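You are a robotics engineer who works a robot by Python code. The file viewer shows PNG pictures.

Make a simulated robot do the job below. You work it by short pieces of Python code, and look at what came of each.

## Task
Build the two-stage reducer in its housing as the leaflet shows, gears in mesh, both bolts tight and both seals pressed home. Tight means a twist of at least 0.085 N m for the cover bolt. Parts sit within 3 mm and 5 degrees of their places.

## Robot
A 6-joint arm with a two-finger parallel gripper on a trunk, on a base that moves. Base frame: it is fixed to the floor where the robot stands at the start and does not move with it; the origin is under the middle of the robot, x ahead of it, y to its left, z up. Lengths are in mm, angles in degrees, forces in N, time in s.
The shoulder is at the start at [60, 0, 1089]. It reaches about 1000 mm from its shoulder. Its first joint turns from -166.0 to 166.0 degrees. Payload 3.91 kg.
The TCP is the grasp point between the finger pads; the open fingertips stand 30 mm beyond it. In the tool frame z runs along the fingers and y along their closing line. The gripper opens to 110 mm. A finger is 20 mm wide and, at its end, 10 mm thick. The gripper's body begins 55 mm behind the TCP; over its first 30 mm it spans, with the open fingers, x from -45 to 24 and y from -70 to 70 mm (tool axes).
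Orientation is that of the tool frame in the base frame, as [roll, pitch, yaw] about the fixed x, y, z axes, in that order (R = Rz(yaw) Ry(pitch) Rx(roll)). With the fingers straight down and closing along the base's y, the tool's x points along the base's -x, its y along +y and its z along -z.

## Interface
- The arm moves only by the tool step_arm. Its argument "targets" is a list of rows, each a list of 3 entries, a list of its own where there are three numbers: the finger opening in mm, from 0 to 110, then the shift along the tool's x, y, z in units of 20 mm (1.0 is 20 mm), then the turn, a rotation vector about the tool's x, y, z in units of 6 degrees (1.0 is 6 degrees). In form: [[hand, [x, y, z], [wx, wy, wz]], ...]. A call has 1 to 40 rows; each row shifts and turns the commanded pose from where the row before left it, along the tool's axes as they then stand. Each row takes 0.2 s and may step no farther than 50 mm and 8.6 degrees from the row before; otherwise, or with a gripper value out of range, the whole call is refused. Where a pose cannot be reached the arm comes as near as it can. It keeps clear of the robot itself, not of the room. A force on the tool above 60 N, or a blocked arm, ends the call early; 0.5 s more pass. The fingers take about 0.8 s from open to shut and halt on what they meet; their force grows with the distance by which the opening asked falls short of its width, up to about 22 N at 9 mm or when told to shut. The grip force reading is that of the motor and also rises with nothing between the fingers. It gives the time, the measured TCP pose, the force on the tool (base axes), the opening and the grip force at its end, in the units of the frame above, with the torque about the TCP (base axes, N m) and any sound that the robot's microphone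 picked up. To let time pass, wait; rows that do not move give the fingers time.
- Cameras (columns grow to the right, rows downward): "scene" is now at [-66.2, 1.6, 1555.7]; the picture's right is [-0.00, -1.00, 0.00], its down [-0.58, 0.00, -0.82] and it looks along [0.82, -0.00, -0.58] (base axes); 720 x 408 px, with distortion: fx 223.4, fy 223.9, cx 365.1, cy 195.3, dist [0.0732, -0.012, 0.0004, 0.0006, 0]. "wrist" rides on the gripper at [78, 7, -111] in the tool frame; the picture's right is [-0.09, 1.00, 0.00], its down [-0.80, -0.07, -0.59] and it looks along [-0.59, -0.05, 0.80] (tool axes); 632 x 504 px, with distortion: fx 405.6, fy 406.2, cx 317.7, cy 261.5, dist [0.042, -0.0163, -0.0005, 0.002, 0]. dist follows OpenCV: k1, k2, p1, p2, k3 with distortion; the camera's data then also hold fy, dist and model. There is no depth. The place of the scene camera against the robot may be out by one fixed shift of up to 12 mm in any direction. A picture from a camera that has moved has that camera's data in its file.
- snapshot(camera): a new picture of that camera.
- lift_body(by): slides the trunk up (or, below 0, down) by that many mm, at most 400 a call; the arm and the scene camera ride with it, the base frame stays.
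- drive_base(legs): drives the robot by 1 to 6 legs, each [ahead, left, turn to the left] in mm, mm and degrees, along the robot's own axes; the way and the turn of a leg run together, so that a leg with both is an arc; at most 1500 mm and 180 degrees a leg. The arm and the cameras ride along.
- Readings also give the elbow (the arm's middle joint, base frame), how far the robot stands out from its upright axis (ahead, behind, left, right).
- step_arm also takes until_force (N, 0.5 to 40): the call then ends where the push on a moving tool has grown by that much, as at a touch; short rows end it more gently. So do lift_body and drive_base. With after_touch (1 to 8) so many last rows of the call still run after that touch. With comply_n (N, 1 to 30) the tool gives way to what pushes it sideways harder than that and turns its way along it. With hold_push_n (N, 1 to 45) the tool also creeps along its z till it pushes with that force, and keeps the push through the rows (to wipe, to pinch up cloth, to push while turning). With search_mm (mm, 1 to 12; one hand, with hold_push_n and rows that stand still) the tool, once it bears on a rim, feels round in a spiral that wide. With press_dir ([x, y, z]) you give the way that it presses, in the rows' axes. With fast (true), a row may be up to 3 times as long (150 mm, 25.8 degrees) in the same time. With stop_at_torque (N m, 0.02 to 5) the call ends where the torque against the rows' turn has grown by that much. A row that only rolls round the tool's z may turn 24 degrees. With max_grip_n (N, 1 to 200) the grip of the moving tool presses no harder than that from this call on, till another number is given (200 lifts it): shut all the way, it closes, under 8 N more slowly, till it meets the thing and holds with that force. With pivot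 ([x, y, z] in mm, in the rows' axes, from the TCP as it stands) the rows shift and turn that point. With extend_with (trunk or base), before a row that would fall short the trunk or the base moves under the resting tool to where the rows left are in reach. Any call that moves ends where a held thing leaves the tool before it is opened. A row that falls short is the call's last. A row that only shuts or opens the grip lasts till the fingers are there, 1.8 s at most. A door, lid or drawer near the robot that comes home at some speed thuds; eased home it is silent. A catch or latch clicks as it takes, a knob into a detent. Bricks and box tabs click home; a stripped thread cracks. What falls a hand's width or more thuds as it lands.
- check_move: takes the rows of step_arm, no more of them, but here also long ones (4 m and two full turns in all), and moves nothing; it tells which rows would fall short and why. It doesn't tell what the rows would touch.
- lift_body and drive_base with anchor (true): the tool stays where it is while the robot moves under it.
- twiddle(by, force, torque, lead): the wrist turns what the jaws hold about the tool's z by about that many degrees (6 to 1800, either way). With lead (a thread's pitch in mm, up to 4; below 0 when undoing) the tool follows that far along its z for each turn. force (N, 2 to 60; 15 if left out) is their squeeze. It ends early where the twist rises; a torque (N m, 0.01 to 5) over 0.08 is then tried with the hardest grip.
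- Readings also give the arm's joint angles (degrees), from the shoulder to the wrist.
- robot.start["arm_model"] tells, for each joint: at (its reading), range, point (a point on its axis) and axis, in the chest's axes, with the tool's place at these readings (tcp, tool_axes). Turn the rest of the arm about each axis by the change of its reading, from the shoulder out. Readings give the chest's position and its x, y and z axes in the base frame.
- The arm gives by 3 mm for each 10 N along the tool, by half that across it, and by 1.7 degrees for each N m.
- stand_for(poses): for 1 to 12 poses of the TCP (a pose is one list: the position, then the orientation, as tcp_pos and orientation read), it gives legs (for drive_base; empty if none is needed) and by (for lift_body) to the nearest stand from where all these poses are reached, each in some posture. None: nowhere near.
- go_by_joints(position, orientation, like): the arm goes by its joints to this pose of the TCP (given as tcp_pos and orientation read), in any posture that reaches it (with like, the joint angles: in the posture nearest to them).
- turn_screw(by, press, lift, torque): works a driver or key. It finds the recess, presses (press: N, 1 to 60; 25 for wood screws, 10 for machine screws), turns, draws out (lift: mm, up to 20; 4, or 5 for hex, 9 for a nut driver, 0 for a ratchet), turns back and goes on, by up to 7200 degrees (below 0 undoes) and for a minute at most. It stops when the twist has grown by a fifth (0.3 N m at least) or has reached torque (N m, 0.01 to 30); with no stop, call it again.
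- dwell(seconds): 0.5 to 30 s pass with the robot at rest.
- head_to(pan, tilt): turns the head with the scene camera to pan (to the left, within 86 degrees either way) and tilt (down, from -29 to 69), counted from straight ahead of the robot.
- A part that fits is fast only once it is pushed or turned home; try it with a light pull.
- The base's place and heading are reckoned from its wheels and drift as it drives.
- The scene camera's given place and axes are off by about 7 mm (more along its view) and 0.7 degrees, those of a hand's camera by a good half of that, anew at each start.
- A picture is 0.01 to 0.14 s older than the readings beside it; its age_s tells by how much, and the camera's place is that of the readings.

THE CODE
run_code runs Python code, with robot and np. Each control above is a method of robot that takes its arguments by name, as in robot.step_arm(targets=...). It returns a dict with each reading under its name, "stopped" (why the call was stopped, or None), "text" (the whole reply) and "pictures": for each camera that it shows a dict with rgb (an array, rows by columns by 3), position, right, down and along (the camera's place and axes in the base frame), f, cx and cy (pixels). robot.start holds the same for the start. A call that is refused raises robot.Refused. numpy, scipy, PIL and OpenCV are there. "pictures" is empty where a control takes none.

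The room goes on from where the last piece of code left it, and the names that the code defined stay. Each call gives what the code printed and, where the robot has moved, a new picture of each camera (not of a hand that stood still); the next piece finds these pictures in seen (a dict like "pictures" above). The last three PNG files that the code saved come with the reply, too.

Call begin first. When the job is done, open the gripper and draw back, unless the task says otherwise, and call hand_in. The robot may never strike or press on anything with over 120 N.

Request:
begin()

```text
The code runs in /workdir/runs/start0.
time: 0.0
tcp_pos: [136.9, 442.9, 1194.5]
orientation: [-179.8, 0.0, -179.9]
ft_force: [-0.9, -0.7, 0.2]
torque: [0.01, 0.0, -0.03]
grip_width: 109.9
grasp_force: 0.1
joint angles: [-88.6, 19.5, 0.0, 80.3, 0.0, 80.1, 88.6]
elbow: [63.1, 98.6, 1510.7]
trunk travel left (down, up): [-504.0, 36.0]
robot x, y, heading: [-1.7, 1.3, 0.1]
stands out: [280.0, 280.0, 513.0, 280.0]
chest position: [-0.5, 2.2, 1089.3]
chest axes: [[1.0, 0.0, 0.0004], [0.0, 1.0, -0.0013], [-0.0004, 0.0013, 1.0]]
head pan, tilt: [-0.2, 35.2]
at 0 s; pictures: scene, wrist
```

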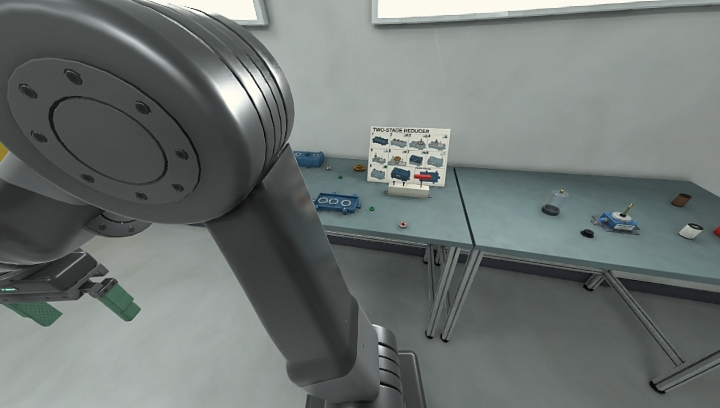

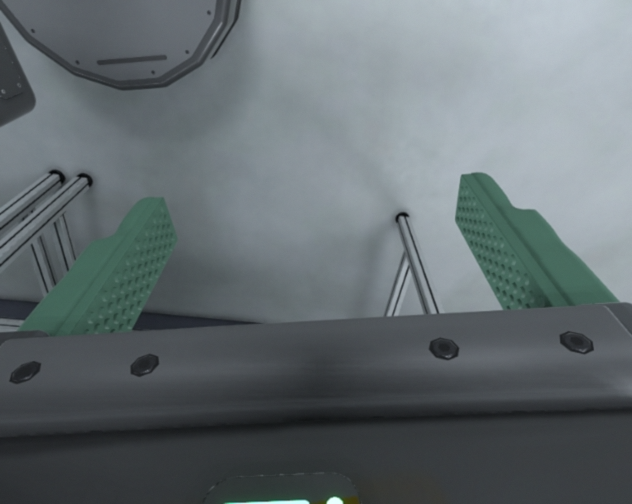

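```python
import pprint
s=robot.start
for k,v in s.items():
    if k!='pictures': print(k, ':', v)
for c,p in s['pictures'].items():
    print(c,{k:v for k,v in p.items() if k!='rgb'})
from PIL import Image
im=Image.fromarray(s['pictures']['scene']['rgb'])
im.crop((280,110,480,250)).resize((1200,840),Image.LANCZOS).save('a.png')
```

```text
stopped : None
text : time: 0.0
tcp_pos: [136.9, 442.9, 1194.5]
orientation: [-179.8, 0.0, -179.9]
ft_force: [-0.9, -0.7, 0.2]
torque: [0.01, 0.0, -0.03]
grip_width: 109.9
grasp_force: 0.1
joint angles: [-88.6, 19.5, 0.0, 80.3, 0.0, 80.1, 88.6]
elbow: [63.1, 98.6, 1510.7]
trunk travel left (down, up): [-504.0, 36.0]
robot x, y, heading: [-1.7, 1.3, 0.1]
stands out: [280.0, 280.0, 513.0, 280.0]
chest position: [-0.5, 2.2, 1089.3]
chest axes: [[1.0, 0.0, 0.0004], [0.0, 1.0, -0.0013], [-0.0004, 0.0013, 1.0]]
head pan, tilt: [-0.2, 35.2]
time : 0.0
tcp_pos : [136.9, 442.9, 1194.5]
orientation : [-179.8, 0.0, -179.9]
ft_force : [-0.9, -0.7, 0.2]
torque : [0.01, 0.0, -0.03]
grip_width : 109.9
grasp_force : 0.1
joint angles : [-88.6, 19.5, 0.0, 80.3, 0.0, 80.1, 88.6]
elbow : [63.1, 98.6, 1510.7]
trunk travel left (down, up) : [-504.0, 36.0]
robot x, y, heading : [-1.7, 1.3, 0.1]
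stands out : [280.0, 280.0, 513.0, 280.0]
chest position : [-0.5, 2.2, 1089.3]
chest axes : [[1.0, 0.0, 0.0004], [0.0, 1.0, -0.0013], [-0.0004, 0.0013, 1.0]]
head pan, tilt : [-0.2, 35.2]
arm_model : {'at': [-88.58, 19.54, 0.0, 80.34, 0.0, 80.11, 88.57], 'range': [[-164.0, 164.0], [-84.0, 118.0], [0.0, 0.0], [2.0, 152.0], [-164.0, 164.0], [-115.0, 115.0], [-172.0, 172.0]], 'point': [[60.4, -1.2, -179.9], [60.4, -1.4, 0.1], [61.5, 41.6, 121.7], [63.0, 94.7, 422.2], [65.6, 199.7, 353.3], [136.6, 439.2, 311.6], [136.6, 439.3, 241.6]], 'axis': [[-0.0004, 0.0013, -1.0], [-0.9997, 0.0249, 0.0004], [0.0, 0.0, 0.0], [-0.9997, 0.0249, 0.0004], [0.0244, 0.9851, -0.1702], [-0.9997, 0.0248, 0.0004], [-0.0003, 0.0015, -1.0]], 'slides': [False, False, False, False, False, False, False], 'tcp': [136.6, 439.5, 106.6], 'tool_axes': [[-1.0, -0.0001, 0.0003], [-0.0001, 1.0, 0.0015], [-0.0003, 0.0015, -1.0]]}
scene {'position': array([ -66.2,    1.6, 1555.7]), 'right': array([-0.0044, -1.    ,  0.0013]), 'down': array([-0.5764,  0.0015, -0.8172]), 'along': array([ 0.8172, -0.0043, -0.5764]), 'f': 223.4, 'cx': 365.1, 'cy': 195.3, 'fy': 223.9, 'dist': array([ 0.0732, -0.012 ,  0.0004,  0.0006,  0.    ]), 'model': 'radial', 'age_s': 0.046}
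wrist {'position': array([  56.4,  449.3, 1304.9]), 'right': array([ 0.0882,  0.9961, -0.0017]), 'down': array([ 0.8   , -0.0698,  0.5958]), 'along': array([ 0.5934, -0.0539, -0.8031]), 'f': 405.6, 'cx': 317.7, 'cy': 261.5, 'fy': 406.2, 'dist': array([ 0.042 , -0.0163, -0.0005,  0.002 ,  0.    ]), 'model': 'radial', 'age_s': 0.022}
at 0 s; pictures: a.png
```

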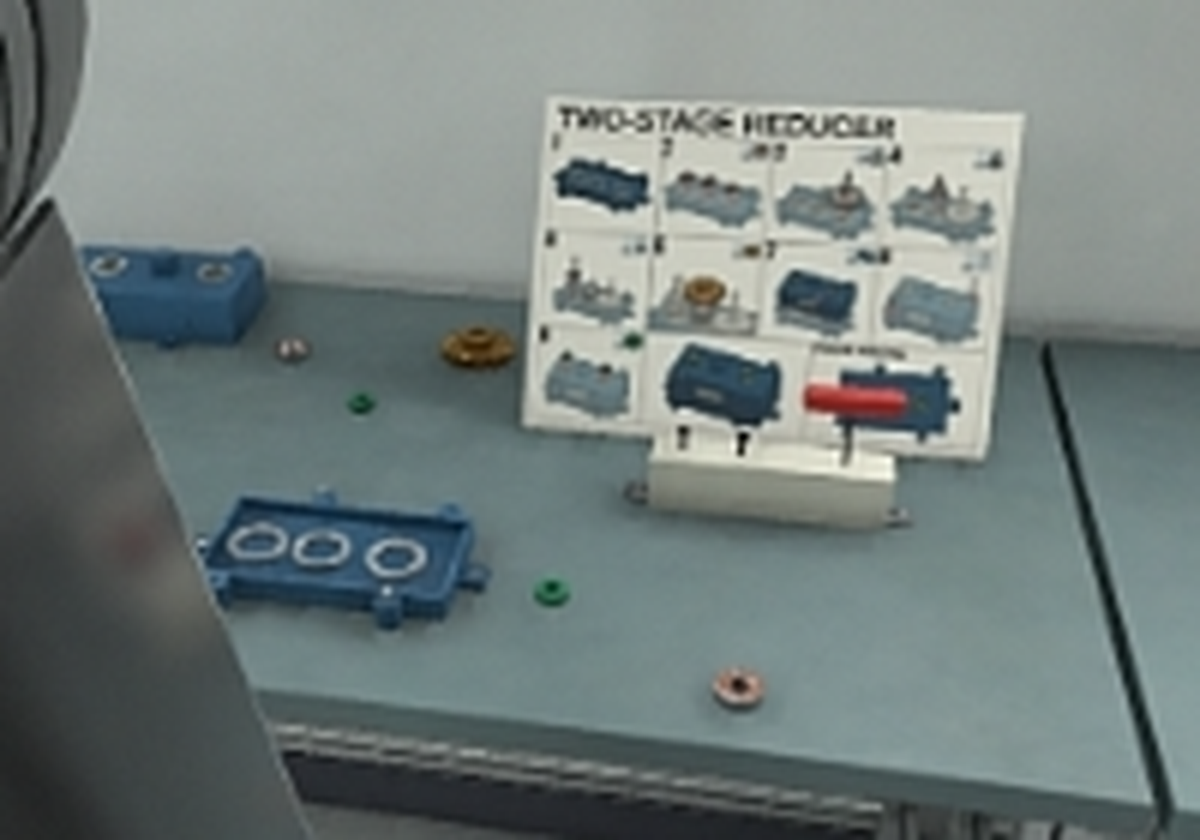

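```python
import cv2, math, pickle
from scipy.spatial.transform import Rotation as Rot
from PIL import Image, ImageDraw
np.set_printoptions(precision=2, suppress=True)
def rpy2R(o): return Rot.from_euler('xyz',o,degrees=True).as_matrix()
def R2rpy(R): return Rot.from_matrix(R).as_euler('xyz',degrees=True)
def KD(p):
    return np.array([[p['f'],0,p['cx']],[0,p['fy'],p['cy']],[0,0,1.]]), np.array(p['dist'],float)
def camR(p):
    M=np.array([p['right'],p['down'],p['along']],float).T
    u,s_,vt=np.linalg.svd(M); return u@vt
def ray(p,uv):
    K,D=KD(p)
    n=cv2.undistortPointsIter(np.array(uv,float).reshape(-1,1,2),K,D,None,None,(cv2.TERM_CRITERIA_COUNT|cv2.TERM_CRITERIA_EPS,50,1e-9)).reshape(-1,2)
    d=np.c_[n,np.ones(len(n))]@camR(p).T
    d/=np.linalg.norm(d,axis=1)[:,None]
    return d if np.ndim(uv)>1 else d[0]
def onz(p,uv,z):
    d=ray(p,uv); o=np.array(p['position'],float)
    t=(z-o[2])/d[...,2]
    return o+d*np.asarray(t)[...,None]
def proj(p,X):
    K,D=KD(p)
    Xc=(np.array(X,float).reshape(-1,3)-p['position'])@camR(p)
    uv,_=cv2.projectPoints(Xc,np.zeros(3),np.zeros(3),K,D)
    uv=uv.reshape(-1,2)
    return uv if np.ndim(X)>1 else uv[0]
def tri(obs):
    A=np.zeros((3,3));b=np.zeros(3)
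    for p,uv in obs:
        d=ray(p,uv);M=np.eye(3)-np.outer(d,d);A+=M;b+=M@np.array(p['position'])
    X=np.linalg.solve(A,b)
    return X,[np.round(proj(p,X)-uv,1) for p,uv in obs]
def crop(p,box,sc,name,grid=0):
    rgb=p['rgb'] if isinstance(p,dict) else p
    im=Image.fromarray(rgb).crop(box)
    im=im.resize((int(im.width*sc),int(im.height*sc)),Image.BICUBIC)
    if grid:
        d=ImageDraw.Draw(im)
        for x in range((box[0]//grid+1)*grid,box[2],grid):
            X=(x-box[0]+0.5)*sc; d.line([(X,0),(X,8)],fill=(255,255,0)); d.text((X+2,8),str(x),fill=(255,255,0))
        for y in range((box[1]//grid+1)*grid,box[3],grid):
            Y=(y-box[1]+0.5)*sc; d.line([(0,Y),(8,Y)],fill=(255,255,0)); d.text((10,Y-5),str(y),fill=(255,255,0))
    if name: im.save(name)
    return im
r=robot.head_to(pan=30,tilt=35); print(r['text'])
r=robot.snapshot(camera='scene'); print(r.keys()); crop(r['pictures']['scene'],(0,0,720,408),1.5,'a.png')
r=robot.head_to(pan=-40,tilt=35)
r=robot.snapshot(camera='scene'); crop(r['pictures']['scene'],(0,0,720,408),1.5,'b.png')
r=robot.head_to(pan=0,tilt=35)
```

```text
time: 1.4
tcp_pos: [137.2, 443.0, 1194.1]
orientation: [-179.8, 0.0, -179.9]
ft_force: [0.0, -1.3, -0.6]
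torque: [0.0, 0.0, -0.02]
grip_width: 109.9
grasp_force: 0.0
joint angles: [-88.5, 19.6, 0.0, 80.3, 0.0, 80.1, 88.5]
elbow: [63.1, 98.6, 1510.7]
trunk travel left (down, up): [-504.0, 36.0]
robot x, y, heading: [-1.7, 1.3, 0.1]
stands out: [280.0, 280.0, 513.0, 280.0]
chest position: [-0.5, 2.2, 1089.3]
chest axes: [[1.0, 0.0, 0.0004], [0.0, 1.0, -0.0013], [-0.0004, 0.0013, 1.0]]
head pan, tilt: [30.0, 35.0]
dict_keys(['stopped', 'text', 'taken', 'pictures'])
at 5 s; pictures: scene, wrist, a.png, b.png
```

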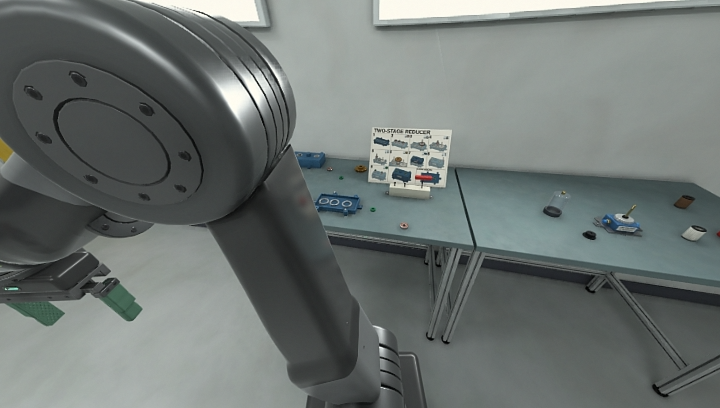

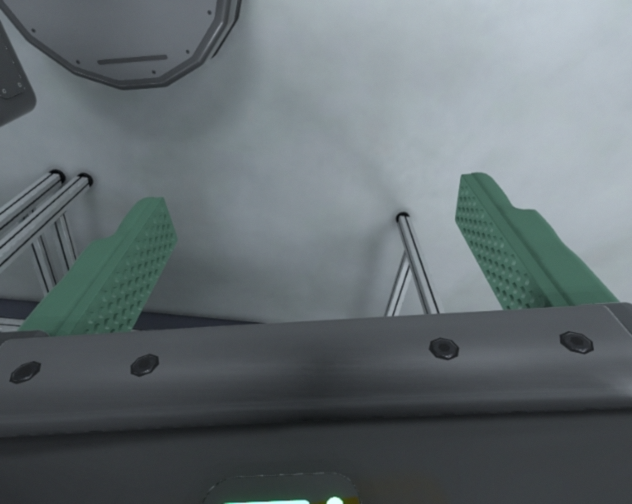

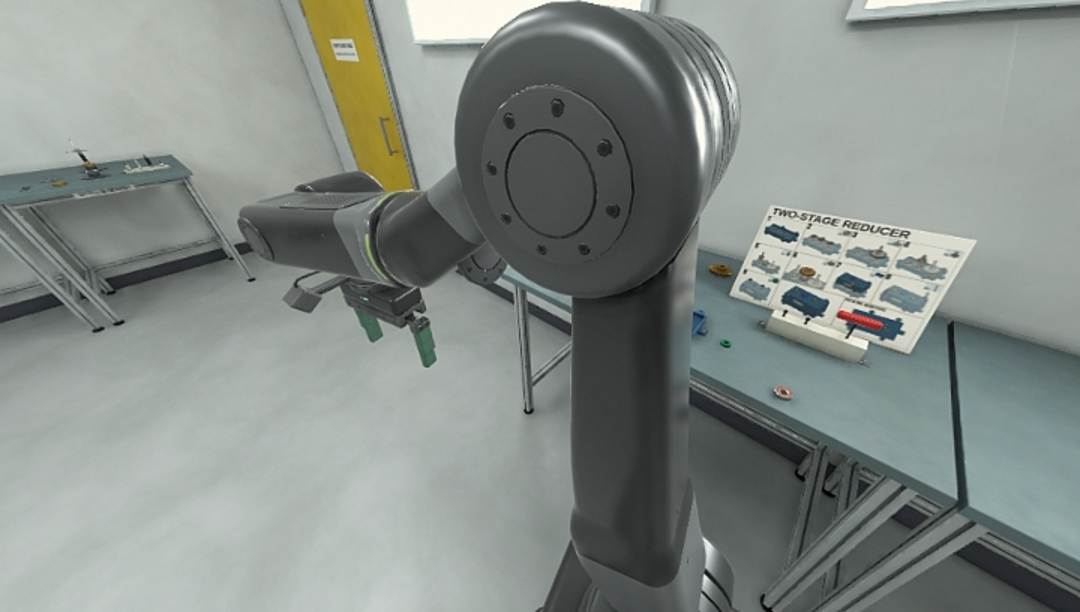

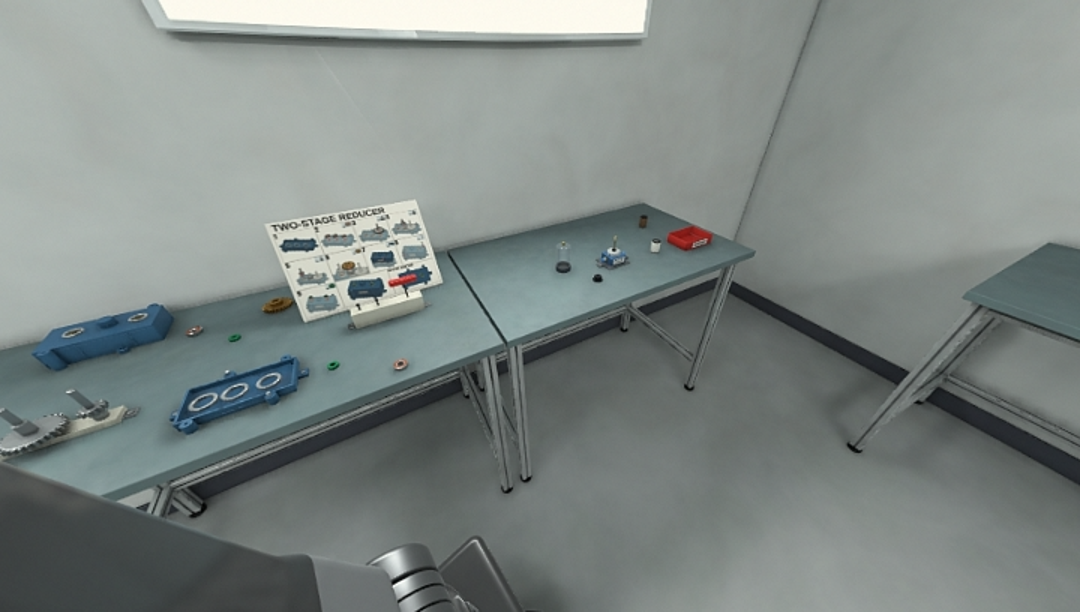

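```python
p0=robot.snapshot(camera='scene')['pictures']['scene']
robot.head_to(pan=-40,tilt=35)
p1=robot.snapshot(camera='scene')['pictures']['scene']
print(p0['position'],p1['position'])
print(onz(p0,(431,339),0),onz(p0,(446,344),0))
for z in (700,750,800,850,900):
    print(z,onz(p0,(474,247),z),onz(p0,(455,168),z),onz(p0,(330,228),z),onz(p0,(404,226),z),onz(p1,(267,243),z))
print(tri([(p0,(404,226)),(p1,(267.3,243))]))
robot.head_to(pan=-20,tilt=35)
p2=robot.snapshot(camera='scene')['pictures']['scene']
crop(p1,(0,170,330,340),4,'a.png',20)
```

```text
[ -66.     2.1 1556. ] [ -90.5  -65.2 1556.1]
[ 599.31 -410.03    0.  ] [ 574.39 -494.4     0.  ]
700 [ 712.41 -537.86  700.  ] [1536.95 -715.2   700.  ] [842.52 194.83 700.  ] [ 859.45 -215.27  700.  ] [ 844.07 -201.82  700.  ]
750 [ 666.94 -506.32  750.  ] [1443.32 -673.3   750.  ] [789.45 183.57 750.  ] [ 805.4  -202.58  750.  ] [ 789.48 -193.84  750.  ]
800 [ 621.48 -474.78  800.  ] [1349.69 -631.4   800.  ] [736.38 172.31 800.  ] [ 751.34 -189.88  800.  ] [ 734.9  -185.86  800.  ]
850 [ 576.01 -443.24  850.  ] [1256.06 -589.5   850.  ] [683.31 161.05 850.  ] [ 697.28 -177.18  850.  ] [ 680.32 -177.88  850.  ]
900 [ 530.54 -411.7   900.  ] [1162.43 -547.6   900.  ] [630.25 149.8  900.  ] [ 643.22 -164.49  900.  ] [ 625.74 -169.9   900.  ]
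(array([ 737.82, -187.23,  804.51]), [array([-0.1,  1.2]), array([-0.5, -1.2])])
at 7 s; pictures: scene, wrist, a.png
```

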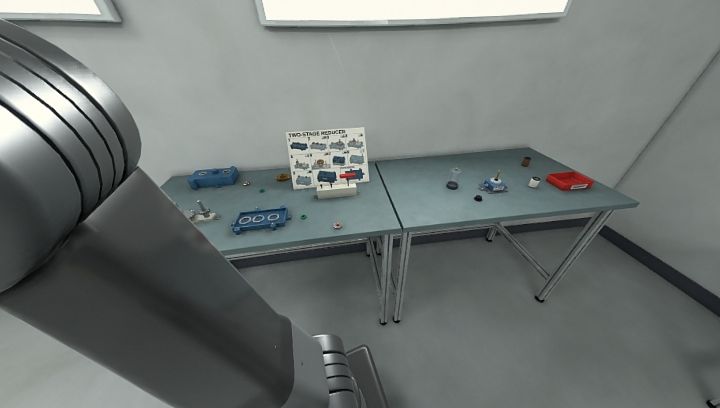

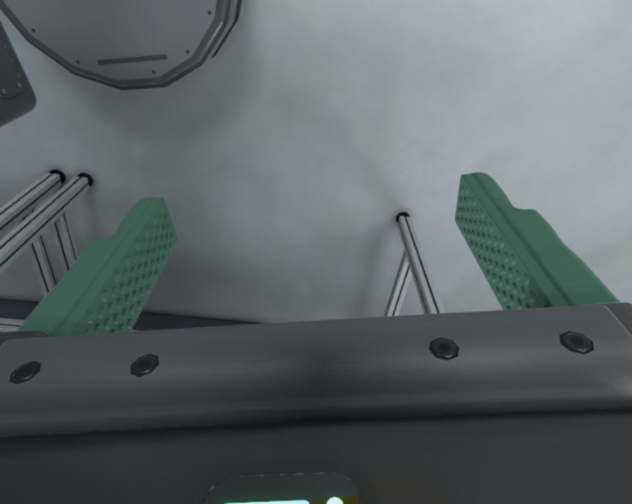

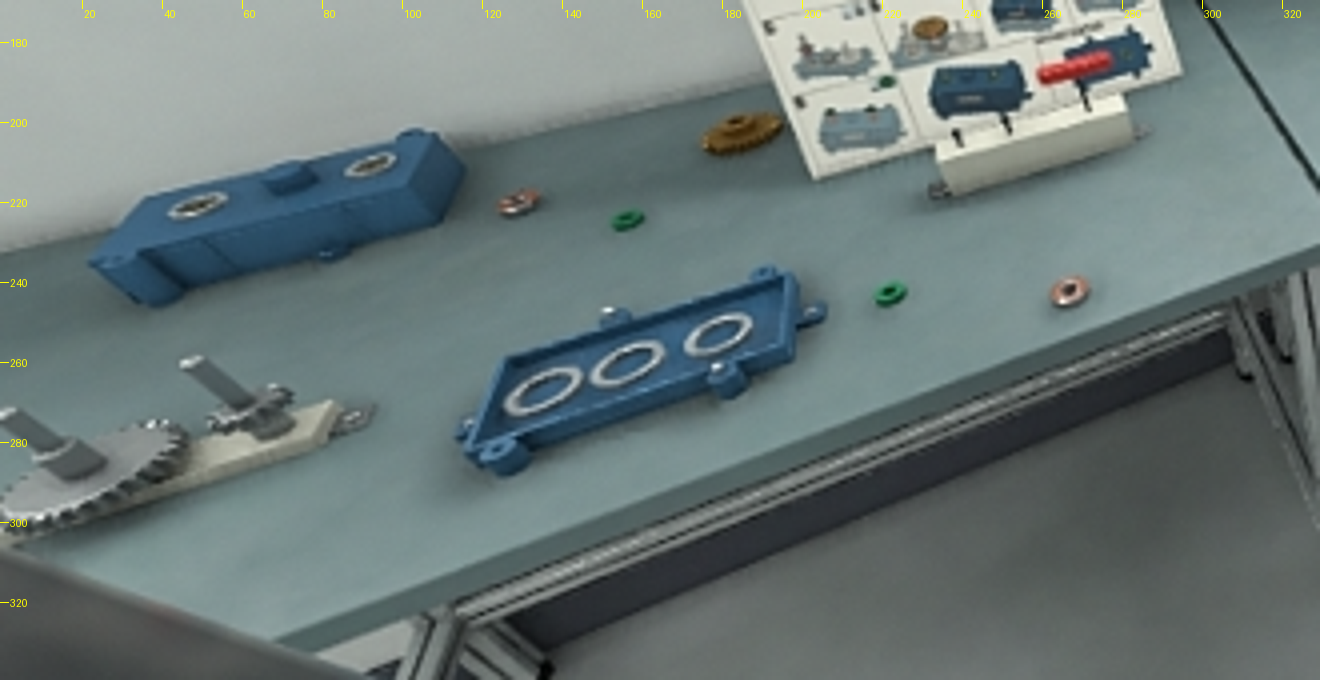

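```python
for n,uv in dict(base=(156,262),cover_l=(38,244),cover_r=(110,224),bush1=(129,220),seal1=(156,224),seal2=(222,243),gear=(184,204),bush2=(267,243),shaftA=(67,277),shaftB=(22,295),rack=(258,212),leafL=(203,214),leafR=(295,188),edge=(70,328),edge2=(320,233)).items():
    print(n,onz(p1,uv,810))
robot.head_to(pan=-60,tilt=45)
p3=robot.snapshot(camera='scene')['pictures']['scene']
robot.head_to(pan=0,tilt=45)
ST={}
def upd(r):
    if 'tcp_pos' in r:
        ST['pos']=np.array(r['tcp_pos'],float); ST['R']=rpy2R(r['orientation']); ST['r']=r
    return r
def show(r):
    print('t',r.get('time'),'pos',r['tcp_pos'],'ori',r['orientation'],'F',r['ft_force'],'T',r['torque'],'w',r['grip_width'],'gf',r['grasp_force'],'stop',r['stopped'])
    known=('time','tcp_pos','orientation','ft_force','torque','grip_width','grasp_force','joint angles','elbow','trunk travel left','robot x, y','stands out','chest position','chest axes','head pan')
    for l in r['text'].split('\n'):
        if not l.startswith(known): print('   >>',l)
def Rdown(yaw=0,tilt=0):
    # fingers down, camera on the side opposite to direction 'yaw'; tilt>0 swings the fingers forward (toward yaw)
    return Rot.from_euler('z',yaw,degrees=True).as_matrix()@Rot.from_euler('y',-tilt,degrees=True).as_matrix()@np.diag([-1.,1,-1])
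def rows_to(p0,R0,p1,R1,grip,step=40,astep=7):
    p0=np.array(p0,float);p1=np.array(p1,float)
    rv=Rot.from_matrix(R0.T@R1).as_rotvec(degrees=True)
    n=max(1,int(math.ceil(max(np.linalg.norm(p1-p0)/step,np.linalg.norm(rv)/astep))))
    rows=[];R=R0.copy();dR=Rot.from_rotvec(rv/n,degrees=True).as_matrix()
    for i in range(n):
        rows.append([float(grip),(R.T@(p1-p0)/n/20).tolist(),(rv/n/6).tolist()]);R=R@dR
    return rows
upd(robot.dwell(seconds=0.5))
print(robot.check_move(targets=rows_to(ST['pos'],ST['R'],[450,200,1200],Rdown(0),110))['text'])
crop(p3,(0,0,720,408),1.8,'a.png')
```

```text
base [905.61 173.37 810.  ]
cover_l [1330.22  515.28  810.  ]
cover_r [1312.18  308.61  810.  ]
bush1 [1294.96  246.07  810.  ]
seal1 [1180.54  156.88  810.  ]
seal2 [850.44 -39.04 810.  ]
gear [1284.17   38.78  810.  ]
bush2 [ 723.98 -184.27  810.  ]
shaftA [1026.47  407.72  810.  ]
shaftB [1020.98  505.14  810.  ]
rack [ 968.18 -228.39  810.  ]
leafL [1127.19  -17.61  810.  ]
leafR [1058.96 -475.14  810.  ]
edge [765.2  374.86 810.  ]
edge2 [ 626.86 -392.5   810.  ]
every row is in reach
at 11 s; pictures: scene, wrist, a.png
```

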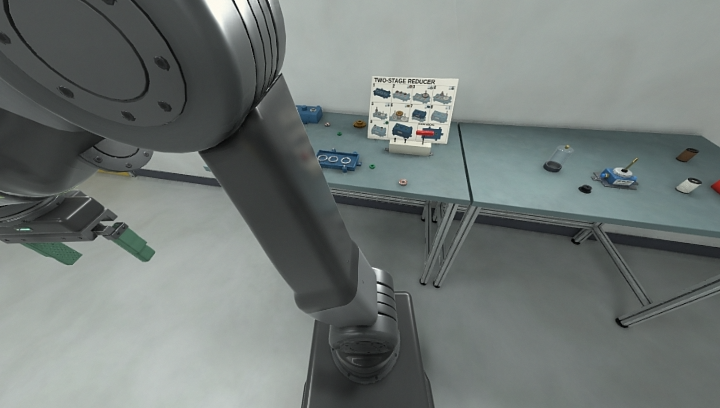

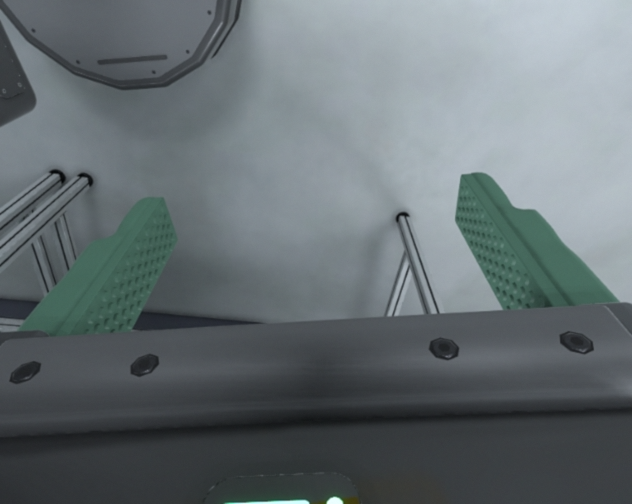

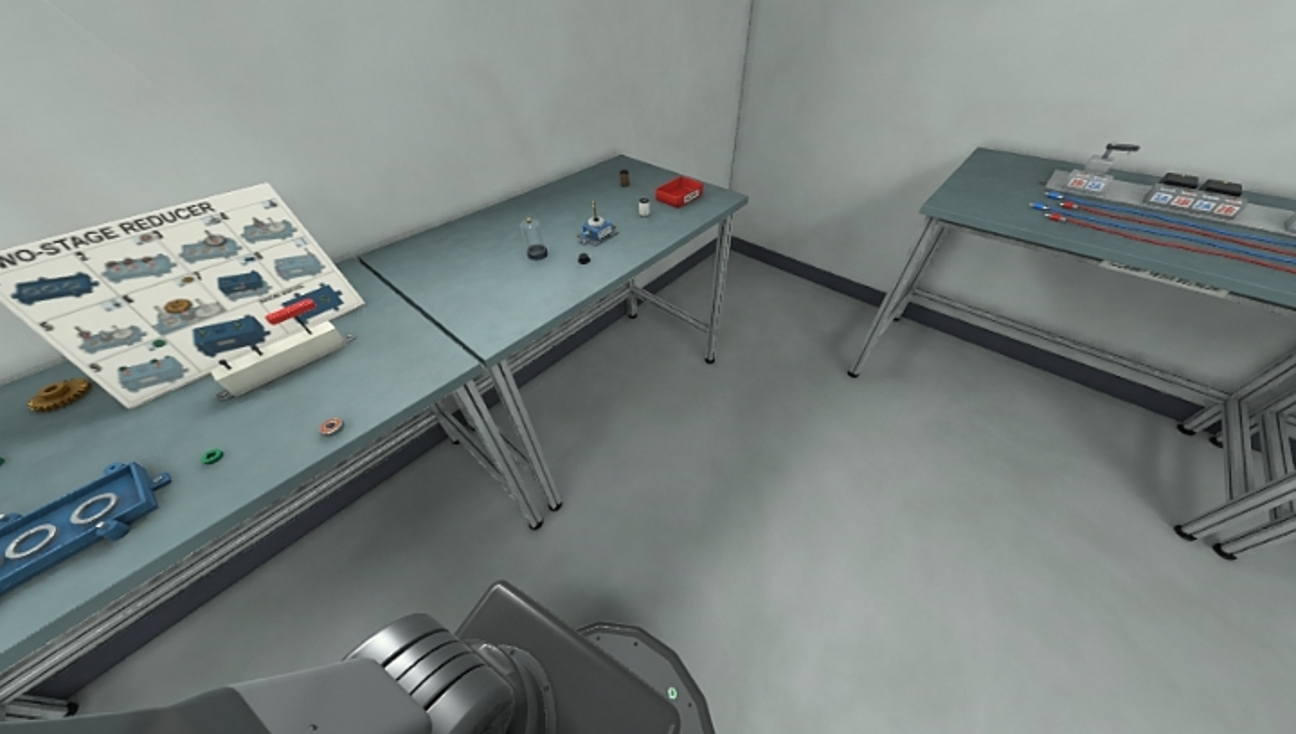

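```python
r=upd(robot.drive_base(legs=[[0,0,-10.2],[320,320,0]])); print(r['text'])
robot.head_to(pan=-15,tilt=50)
```

```text
time: 14.8
tcp_pos: [588.2, 667.4, 1194.3]
orientation: [-179.9, 0.0, 169.4]
ft_force: [-0.6, 0.2, 0.5]
torque: [0.0, 0.02, 0.02]
grip_width: 109.9
grasp_force: 0.1
joint angles: [-88.6, 19.6, 0.0, 80.3, 0.0, 80.2, 88.6]
elbow: [453.4, 343.0, 1513.8]
trunk travel left (down, up): [-504.0, 36.0]
robot x, y, heading: [373.2, 256.2, -10.6]
stands out: [280.0, 280.0, 513.0, 280.0]
chest position: [372.4, 257.3, 1089.0]
chest axes: [[0.983, -0.1836, 0.0003], [0.1836, 0.983, -0.0014], [0.0, 0.0015, 1.0]]
head pan, tilt: [0.1, 45.1]
at 16 s; pictures: scene, wrist
```

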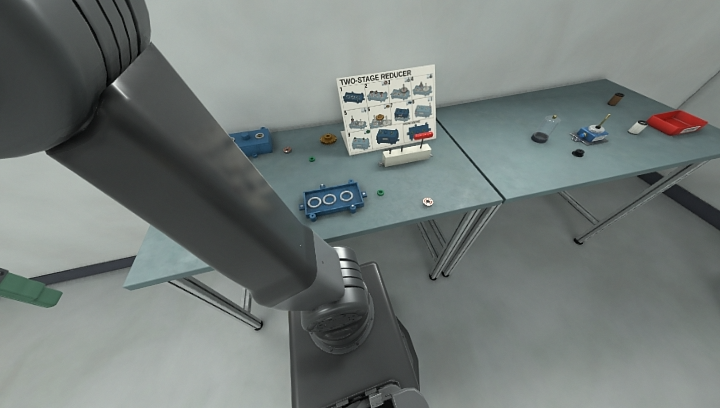

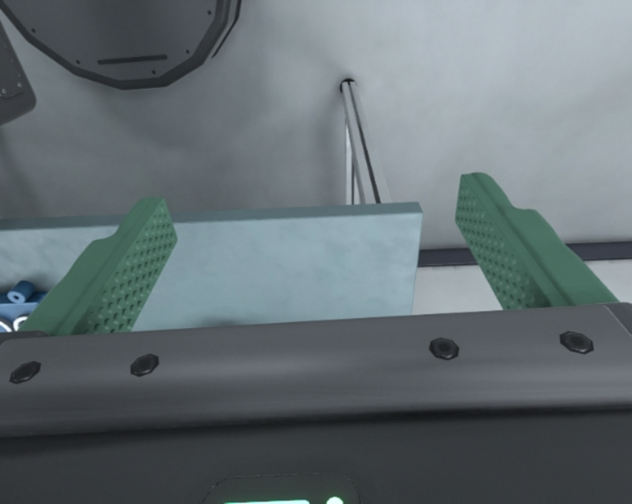

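```python
G={'g':110}
def goto(pos,R=None,grip=None,step=40,astep=7,quiet=False,tail=0,**kw):
    if R is None: R=ST['R']
    if grip is not None: G['g']=grip
    rows=rows_to(ST['pos'],ST['R'],pos,R,G['g'],step,astep)+[[float(G['g']),[0,0,0],[0,0,0]]]*tail
    while rows:
        r=upd(robot.step_arm(targets=rows[:40],**kw)); rows=rows[40:]
        if r['stopped']: break
    if not quiet: show(r)
    return r
def snap(c='wrist'): return robot.snapshot(camera=c)['pictures'][c]
r=goto([780,450,1150],Rdown(-10)); print(r['joint angles'], r.keys())
W={}
W['a']=snap()
r=goto([740,150,1150],Rdown(-10)); print(r['joint angles'])
W['b']=snap()
def up(p,name,sc=2,rows=340):
    Image.fromarray(p['rgb'][:rows][::-1,::-1].copy()).resize((int(632*sc),int(rows*sc)),Image.BICUBIC).save(name)
up(W['a'],'a.png');up(W['b'],'b.png')
```

```text
t 18.5 pos [779.6, 448.9, 1149.2] ori [-179.8, 0.3, 169.9] F [-0.7, -0.4, -0.4] T [-0.04, 0.01, 0.0] w 109.9 gf 0.1 stop None
   >> joints allow a turn about the tool's z of: [120.0, -220.0]
[-50.3, 15.9, 0.0, 92.4, -0.2, 71.6, 49.8] dict_keys(['stopped', 'text', 'time', 'tcp_pos', 'orientation', 'ft_force', 'torque', 'grip_width', 'grasp_force', 'joint angles', 'elbow', "joints allow a turn about the tool's z of", 'trunk travel left (down, up)', 'robot x, y, heading', 'stands out', 'chest position', 'chest axes', 'head pan, tilt', 'pictures'])
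t 21.3 pos [740.9, 149.7, 1149.9] ori [-180.0, -0.4, 170.0] F [-0.4, -0.5, 0.3] T [0.02, 0.01, 0.03] w 109.9 gf 0.1 stop None
   >> joints allow a turn about the tool's z of: [160.0, -170.0]
[-5.0, 6.0, 0.0, 103.4, 0.0, 71.1, 4.4]
at 21 s; pictures: scene, wrist, a.png, b.png
```

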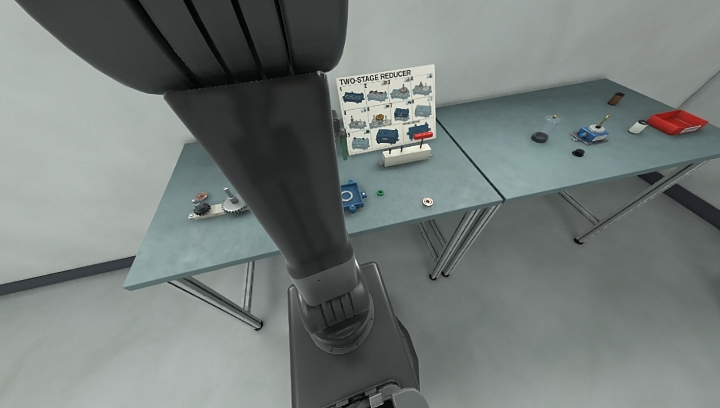

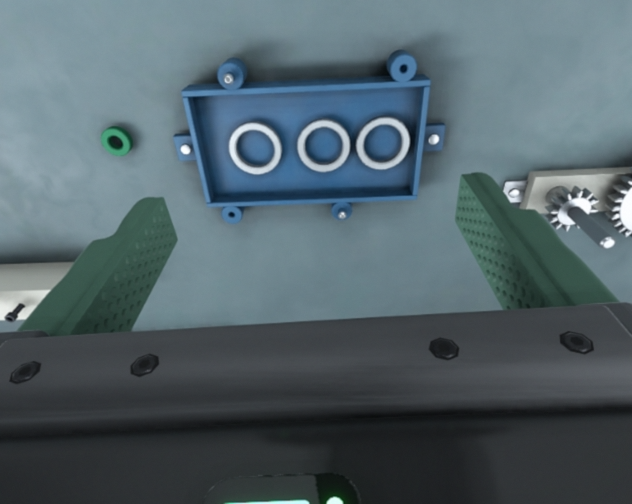

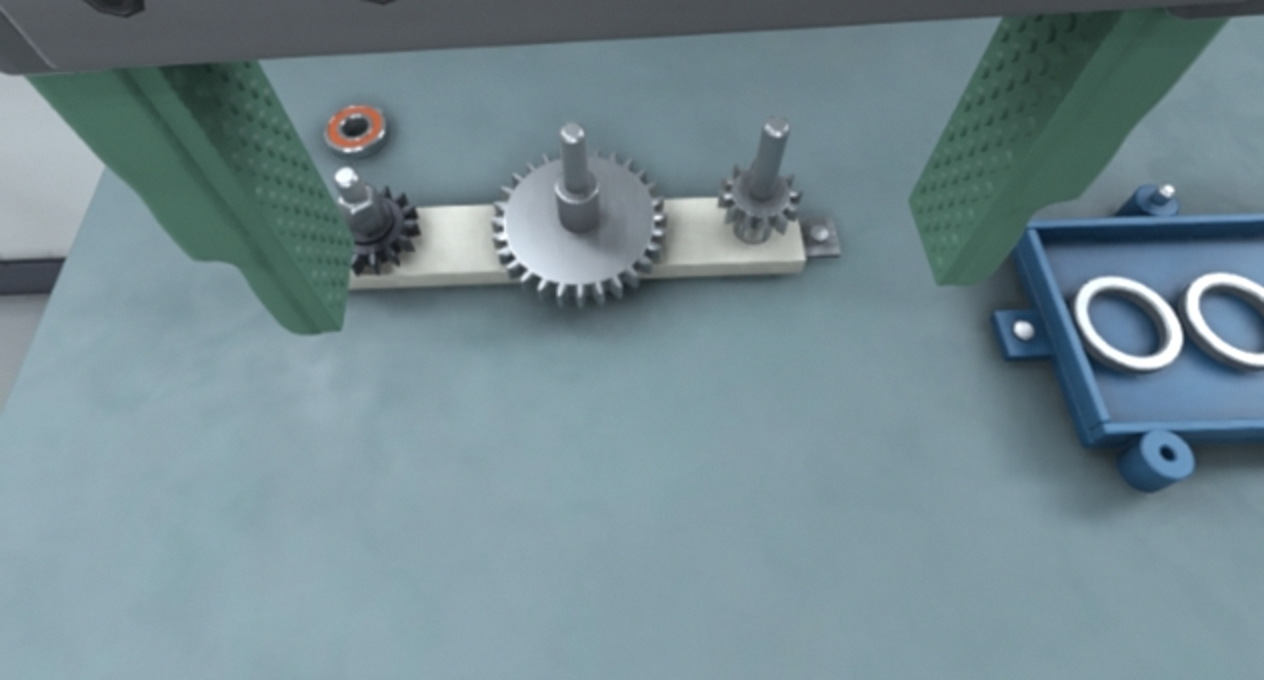

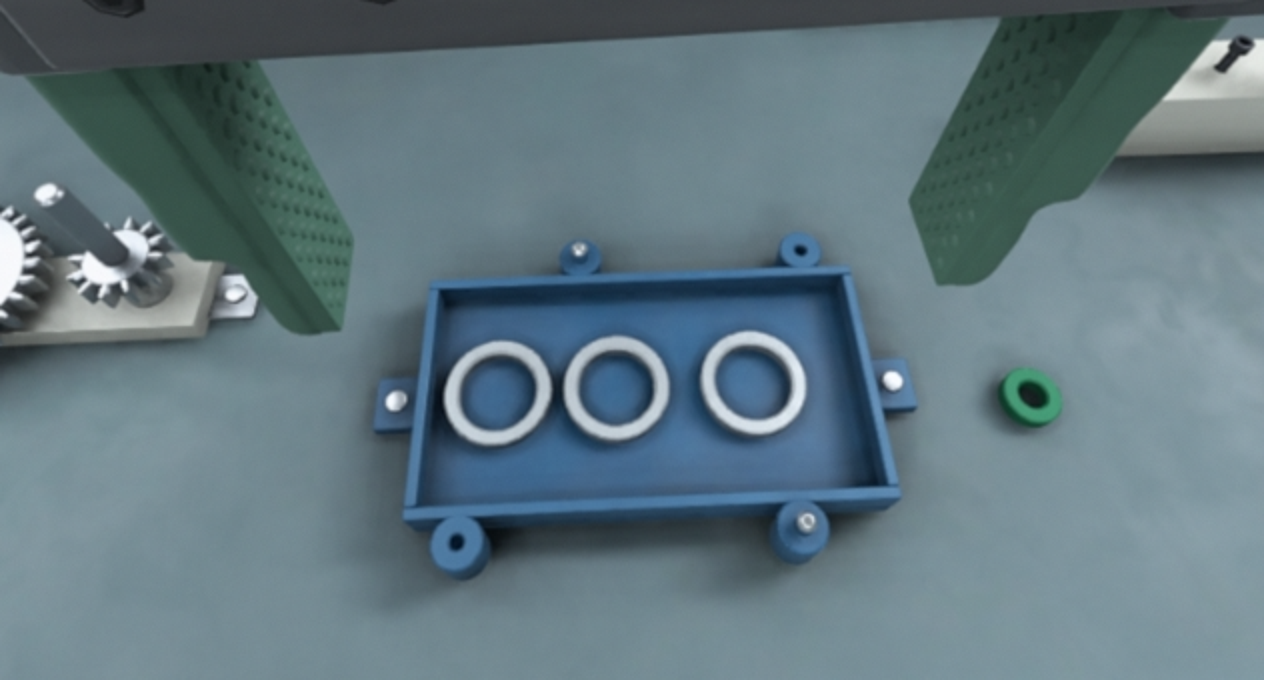

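```python
print(robot.check_move(targets=rows_to(ST['pos'],ST['R'],[860,-190,1100],Rdown(-10,50),110))['text'])
r=goto([860,-190,1100],Rdown(-10,50)); print(r['joint angles'])
W['c']=snap(); up(W['c'],'a.png',2.5)
```

```text
every row is in reach
t 24.5 pos [860.4, -189.0, 1098.8] ori [179.8, 50.1, 169.9] F [0.3, -0.5, 0.1] T [0.0, 0.02, 0.01] w 109.9 gf 0.0 stop None
   >> joints allow a turn about the tool's z of: [250.0, -90.0]
[41.4, 34.4, 0.0, 79.6, 55.8, 38.7, -78.8]
at 24 s; pictures: scene, wrist, a.png
```

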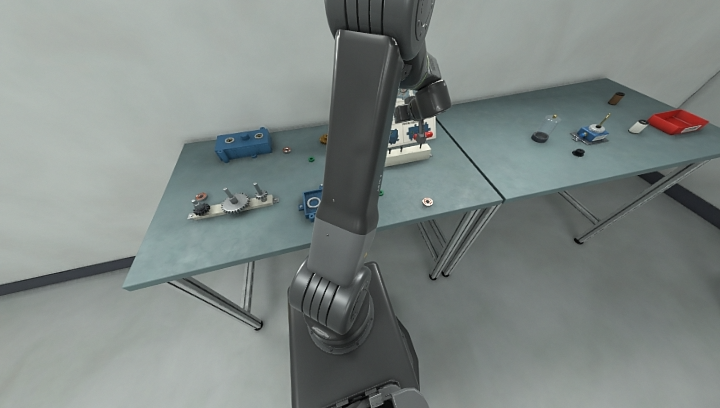

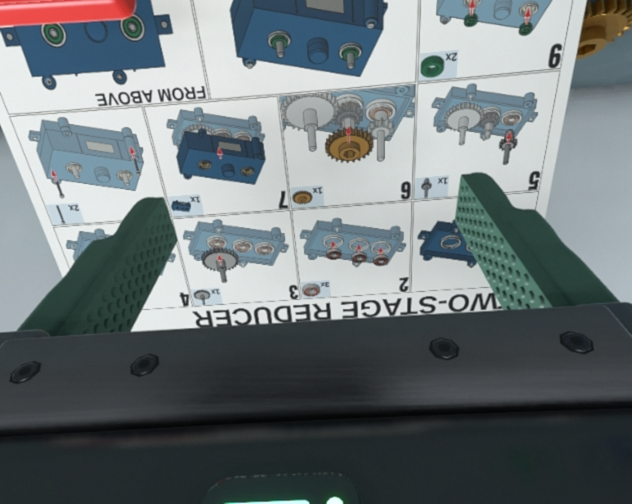

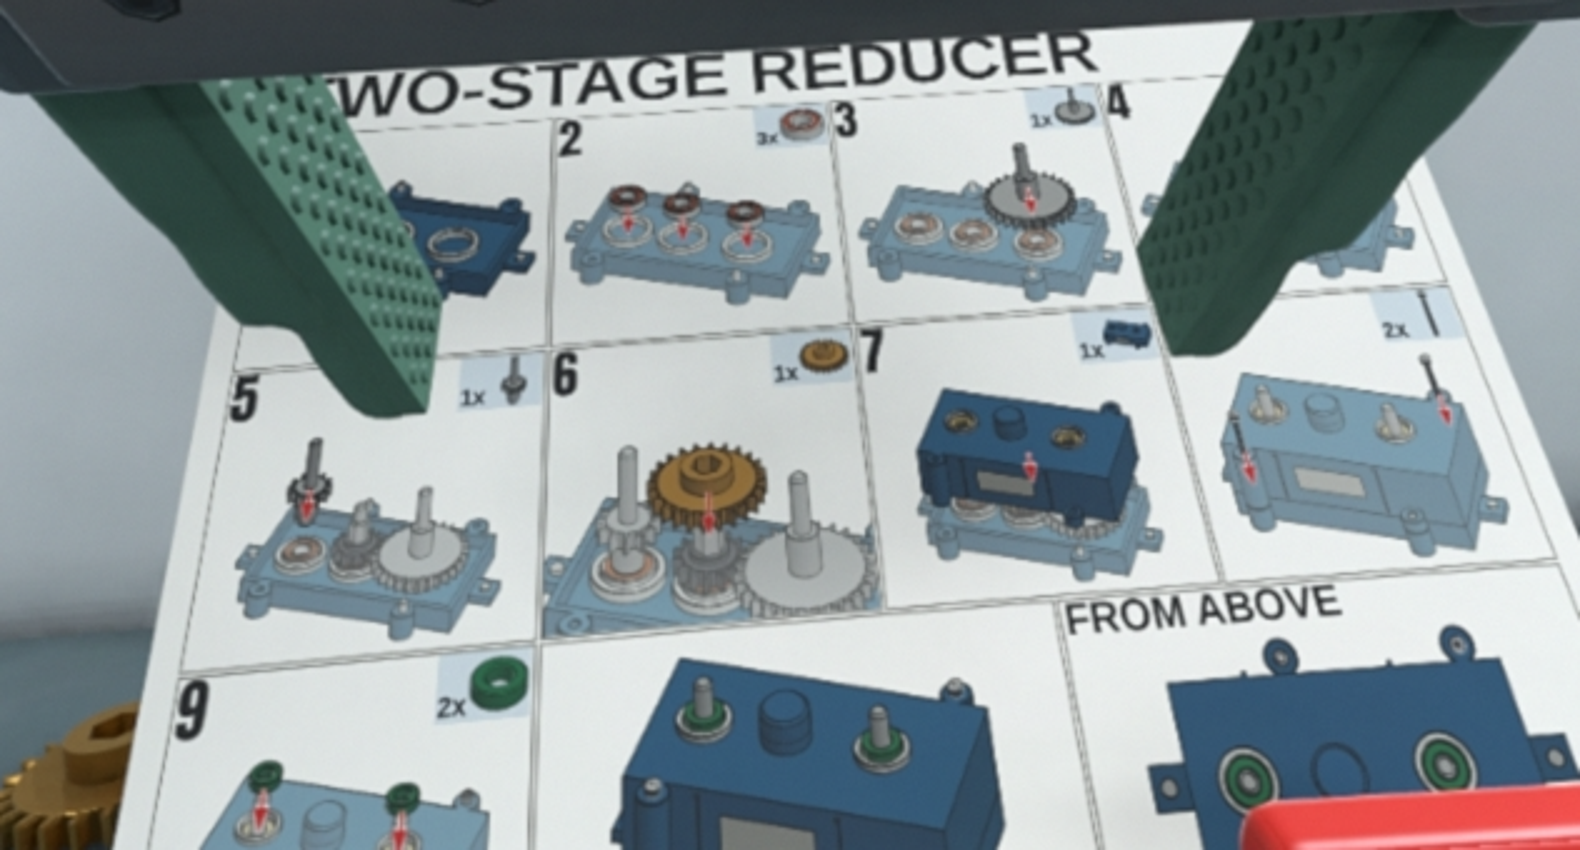

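```python
r=goto([860,-190,1190],Rdown(-10,50))
W['d']=snap(); up(W['d'],'a.png',2.5)
r=goto([880,-300,1170],Rdown(-10,50))
W['e']=snap(); up(W['e'],'b.png',2.5)
r=goto([860,-200,1110],Rdown(-10,28))
W['f']=snap(); up(W['f'],'c.png',2.5)
```

```text
t 25.5 pos [859.5, -190.1, 1190.7] ori [179.5, 50.2, 169.8] F [0.6, 0.4, 0.9] T [-0.01, 0.0, -0.03] w 109.9 gf 0.2 stop None
   >> joints allow a turn about the tool's z of: [230.0, -110.0]
t 26.5 pos [879.7, -300.4, 1169.6] ori [-179.9, 49.9, 170.3] F [0.7, -0.6, 0.1] T [-0.03, 0.01, 0.02] w 109.9 gf 0.0 stop None
   >> joints allow a turn about the tool's z of: [230.0, -100.0]
t 27.7 pos [861.6, -200.7, 1110.3] ori [-179.7, 28.1, 169.8] F [-0.1, 0.3, 0.0] T [0.0, 0.03, 0.02] w 109.9 gf 0.1 stop None
   >> joints allow a turn about the tool's z of: [210.0, -120.0]
at 28 s; pictures: scene, wrist, a.png, b.png, c.png
```

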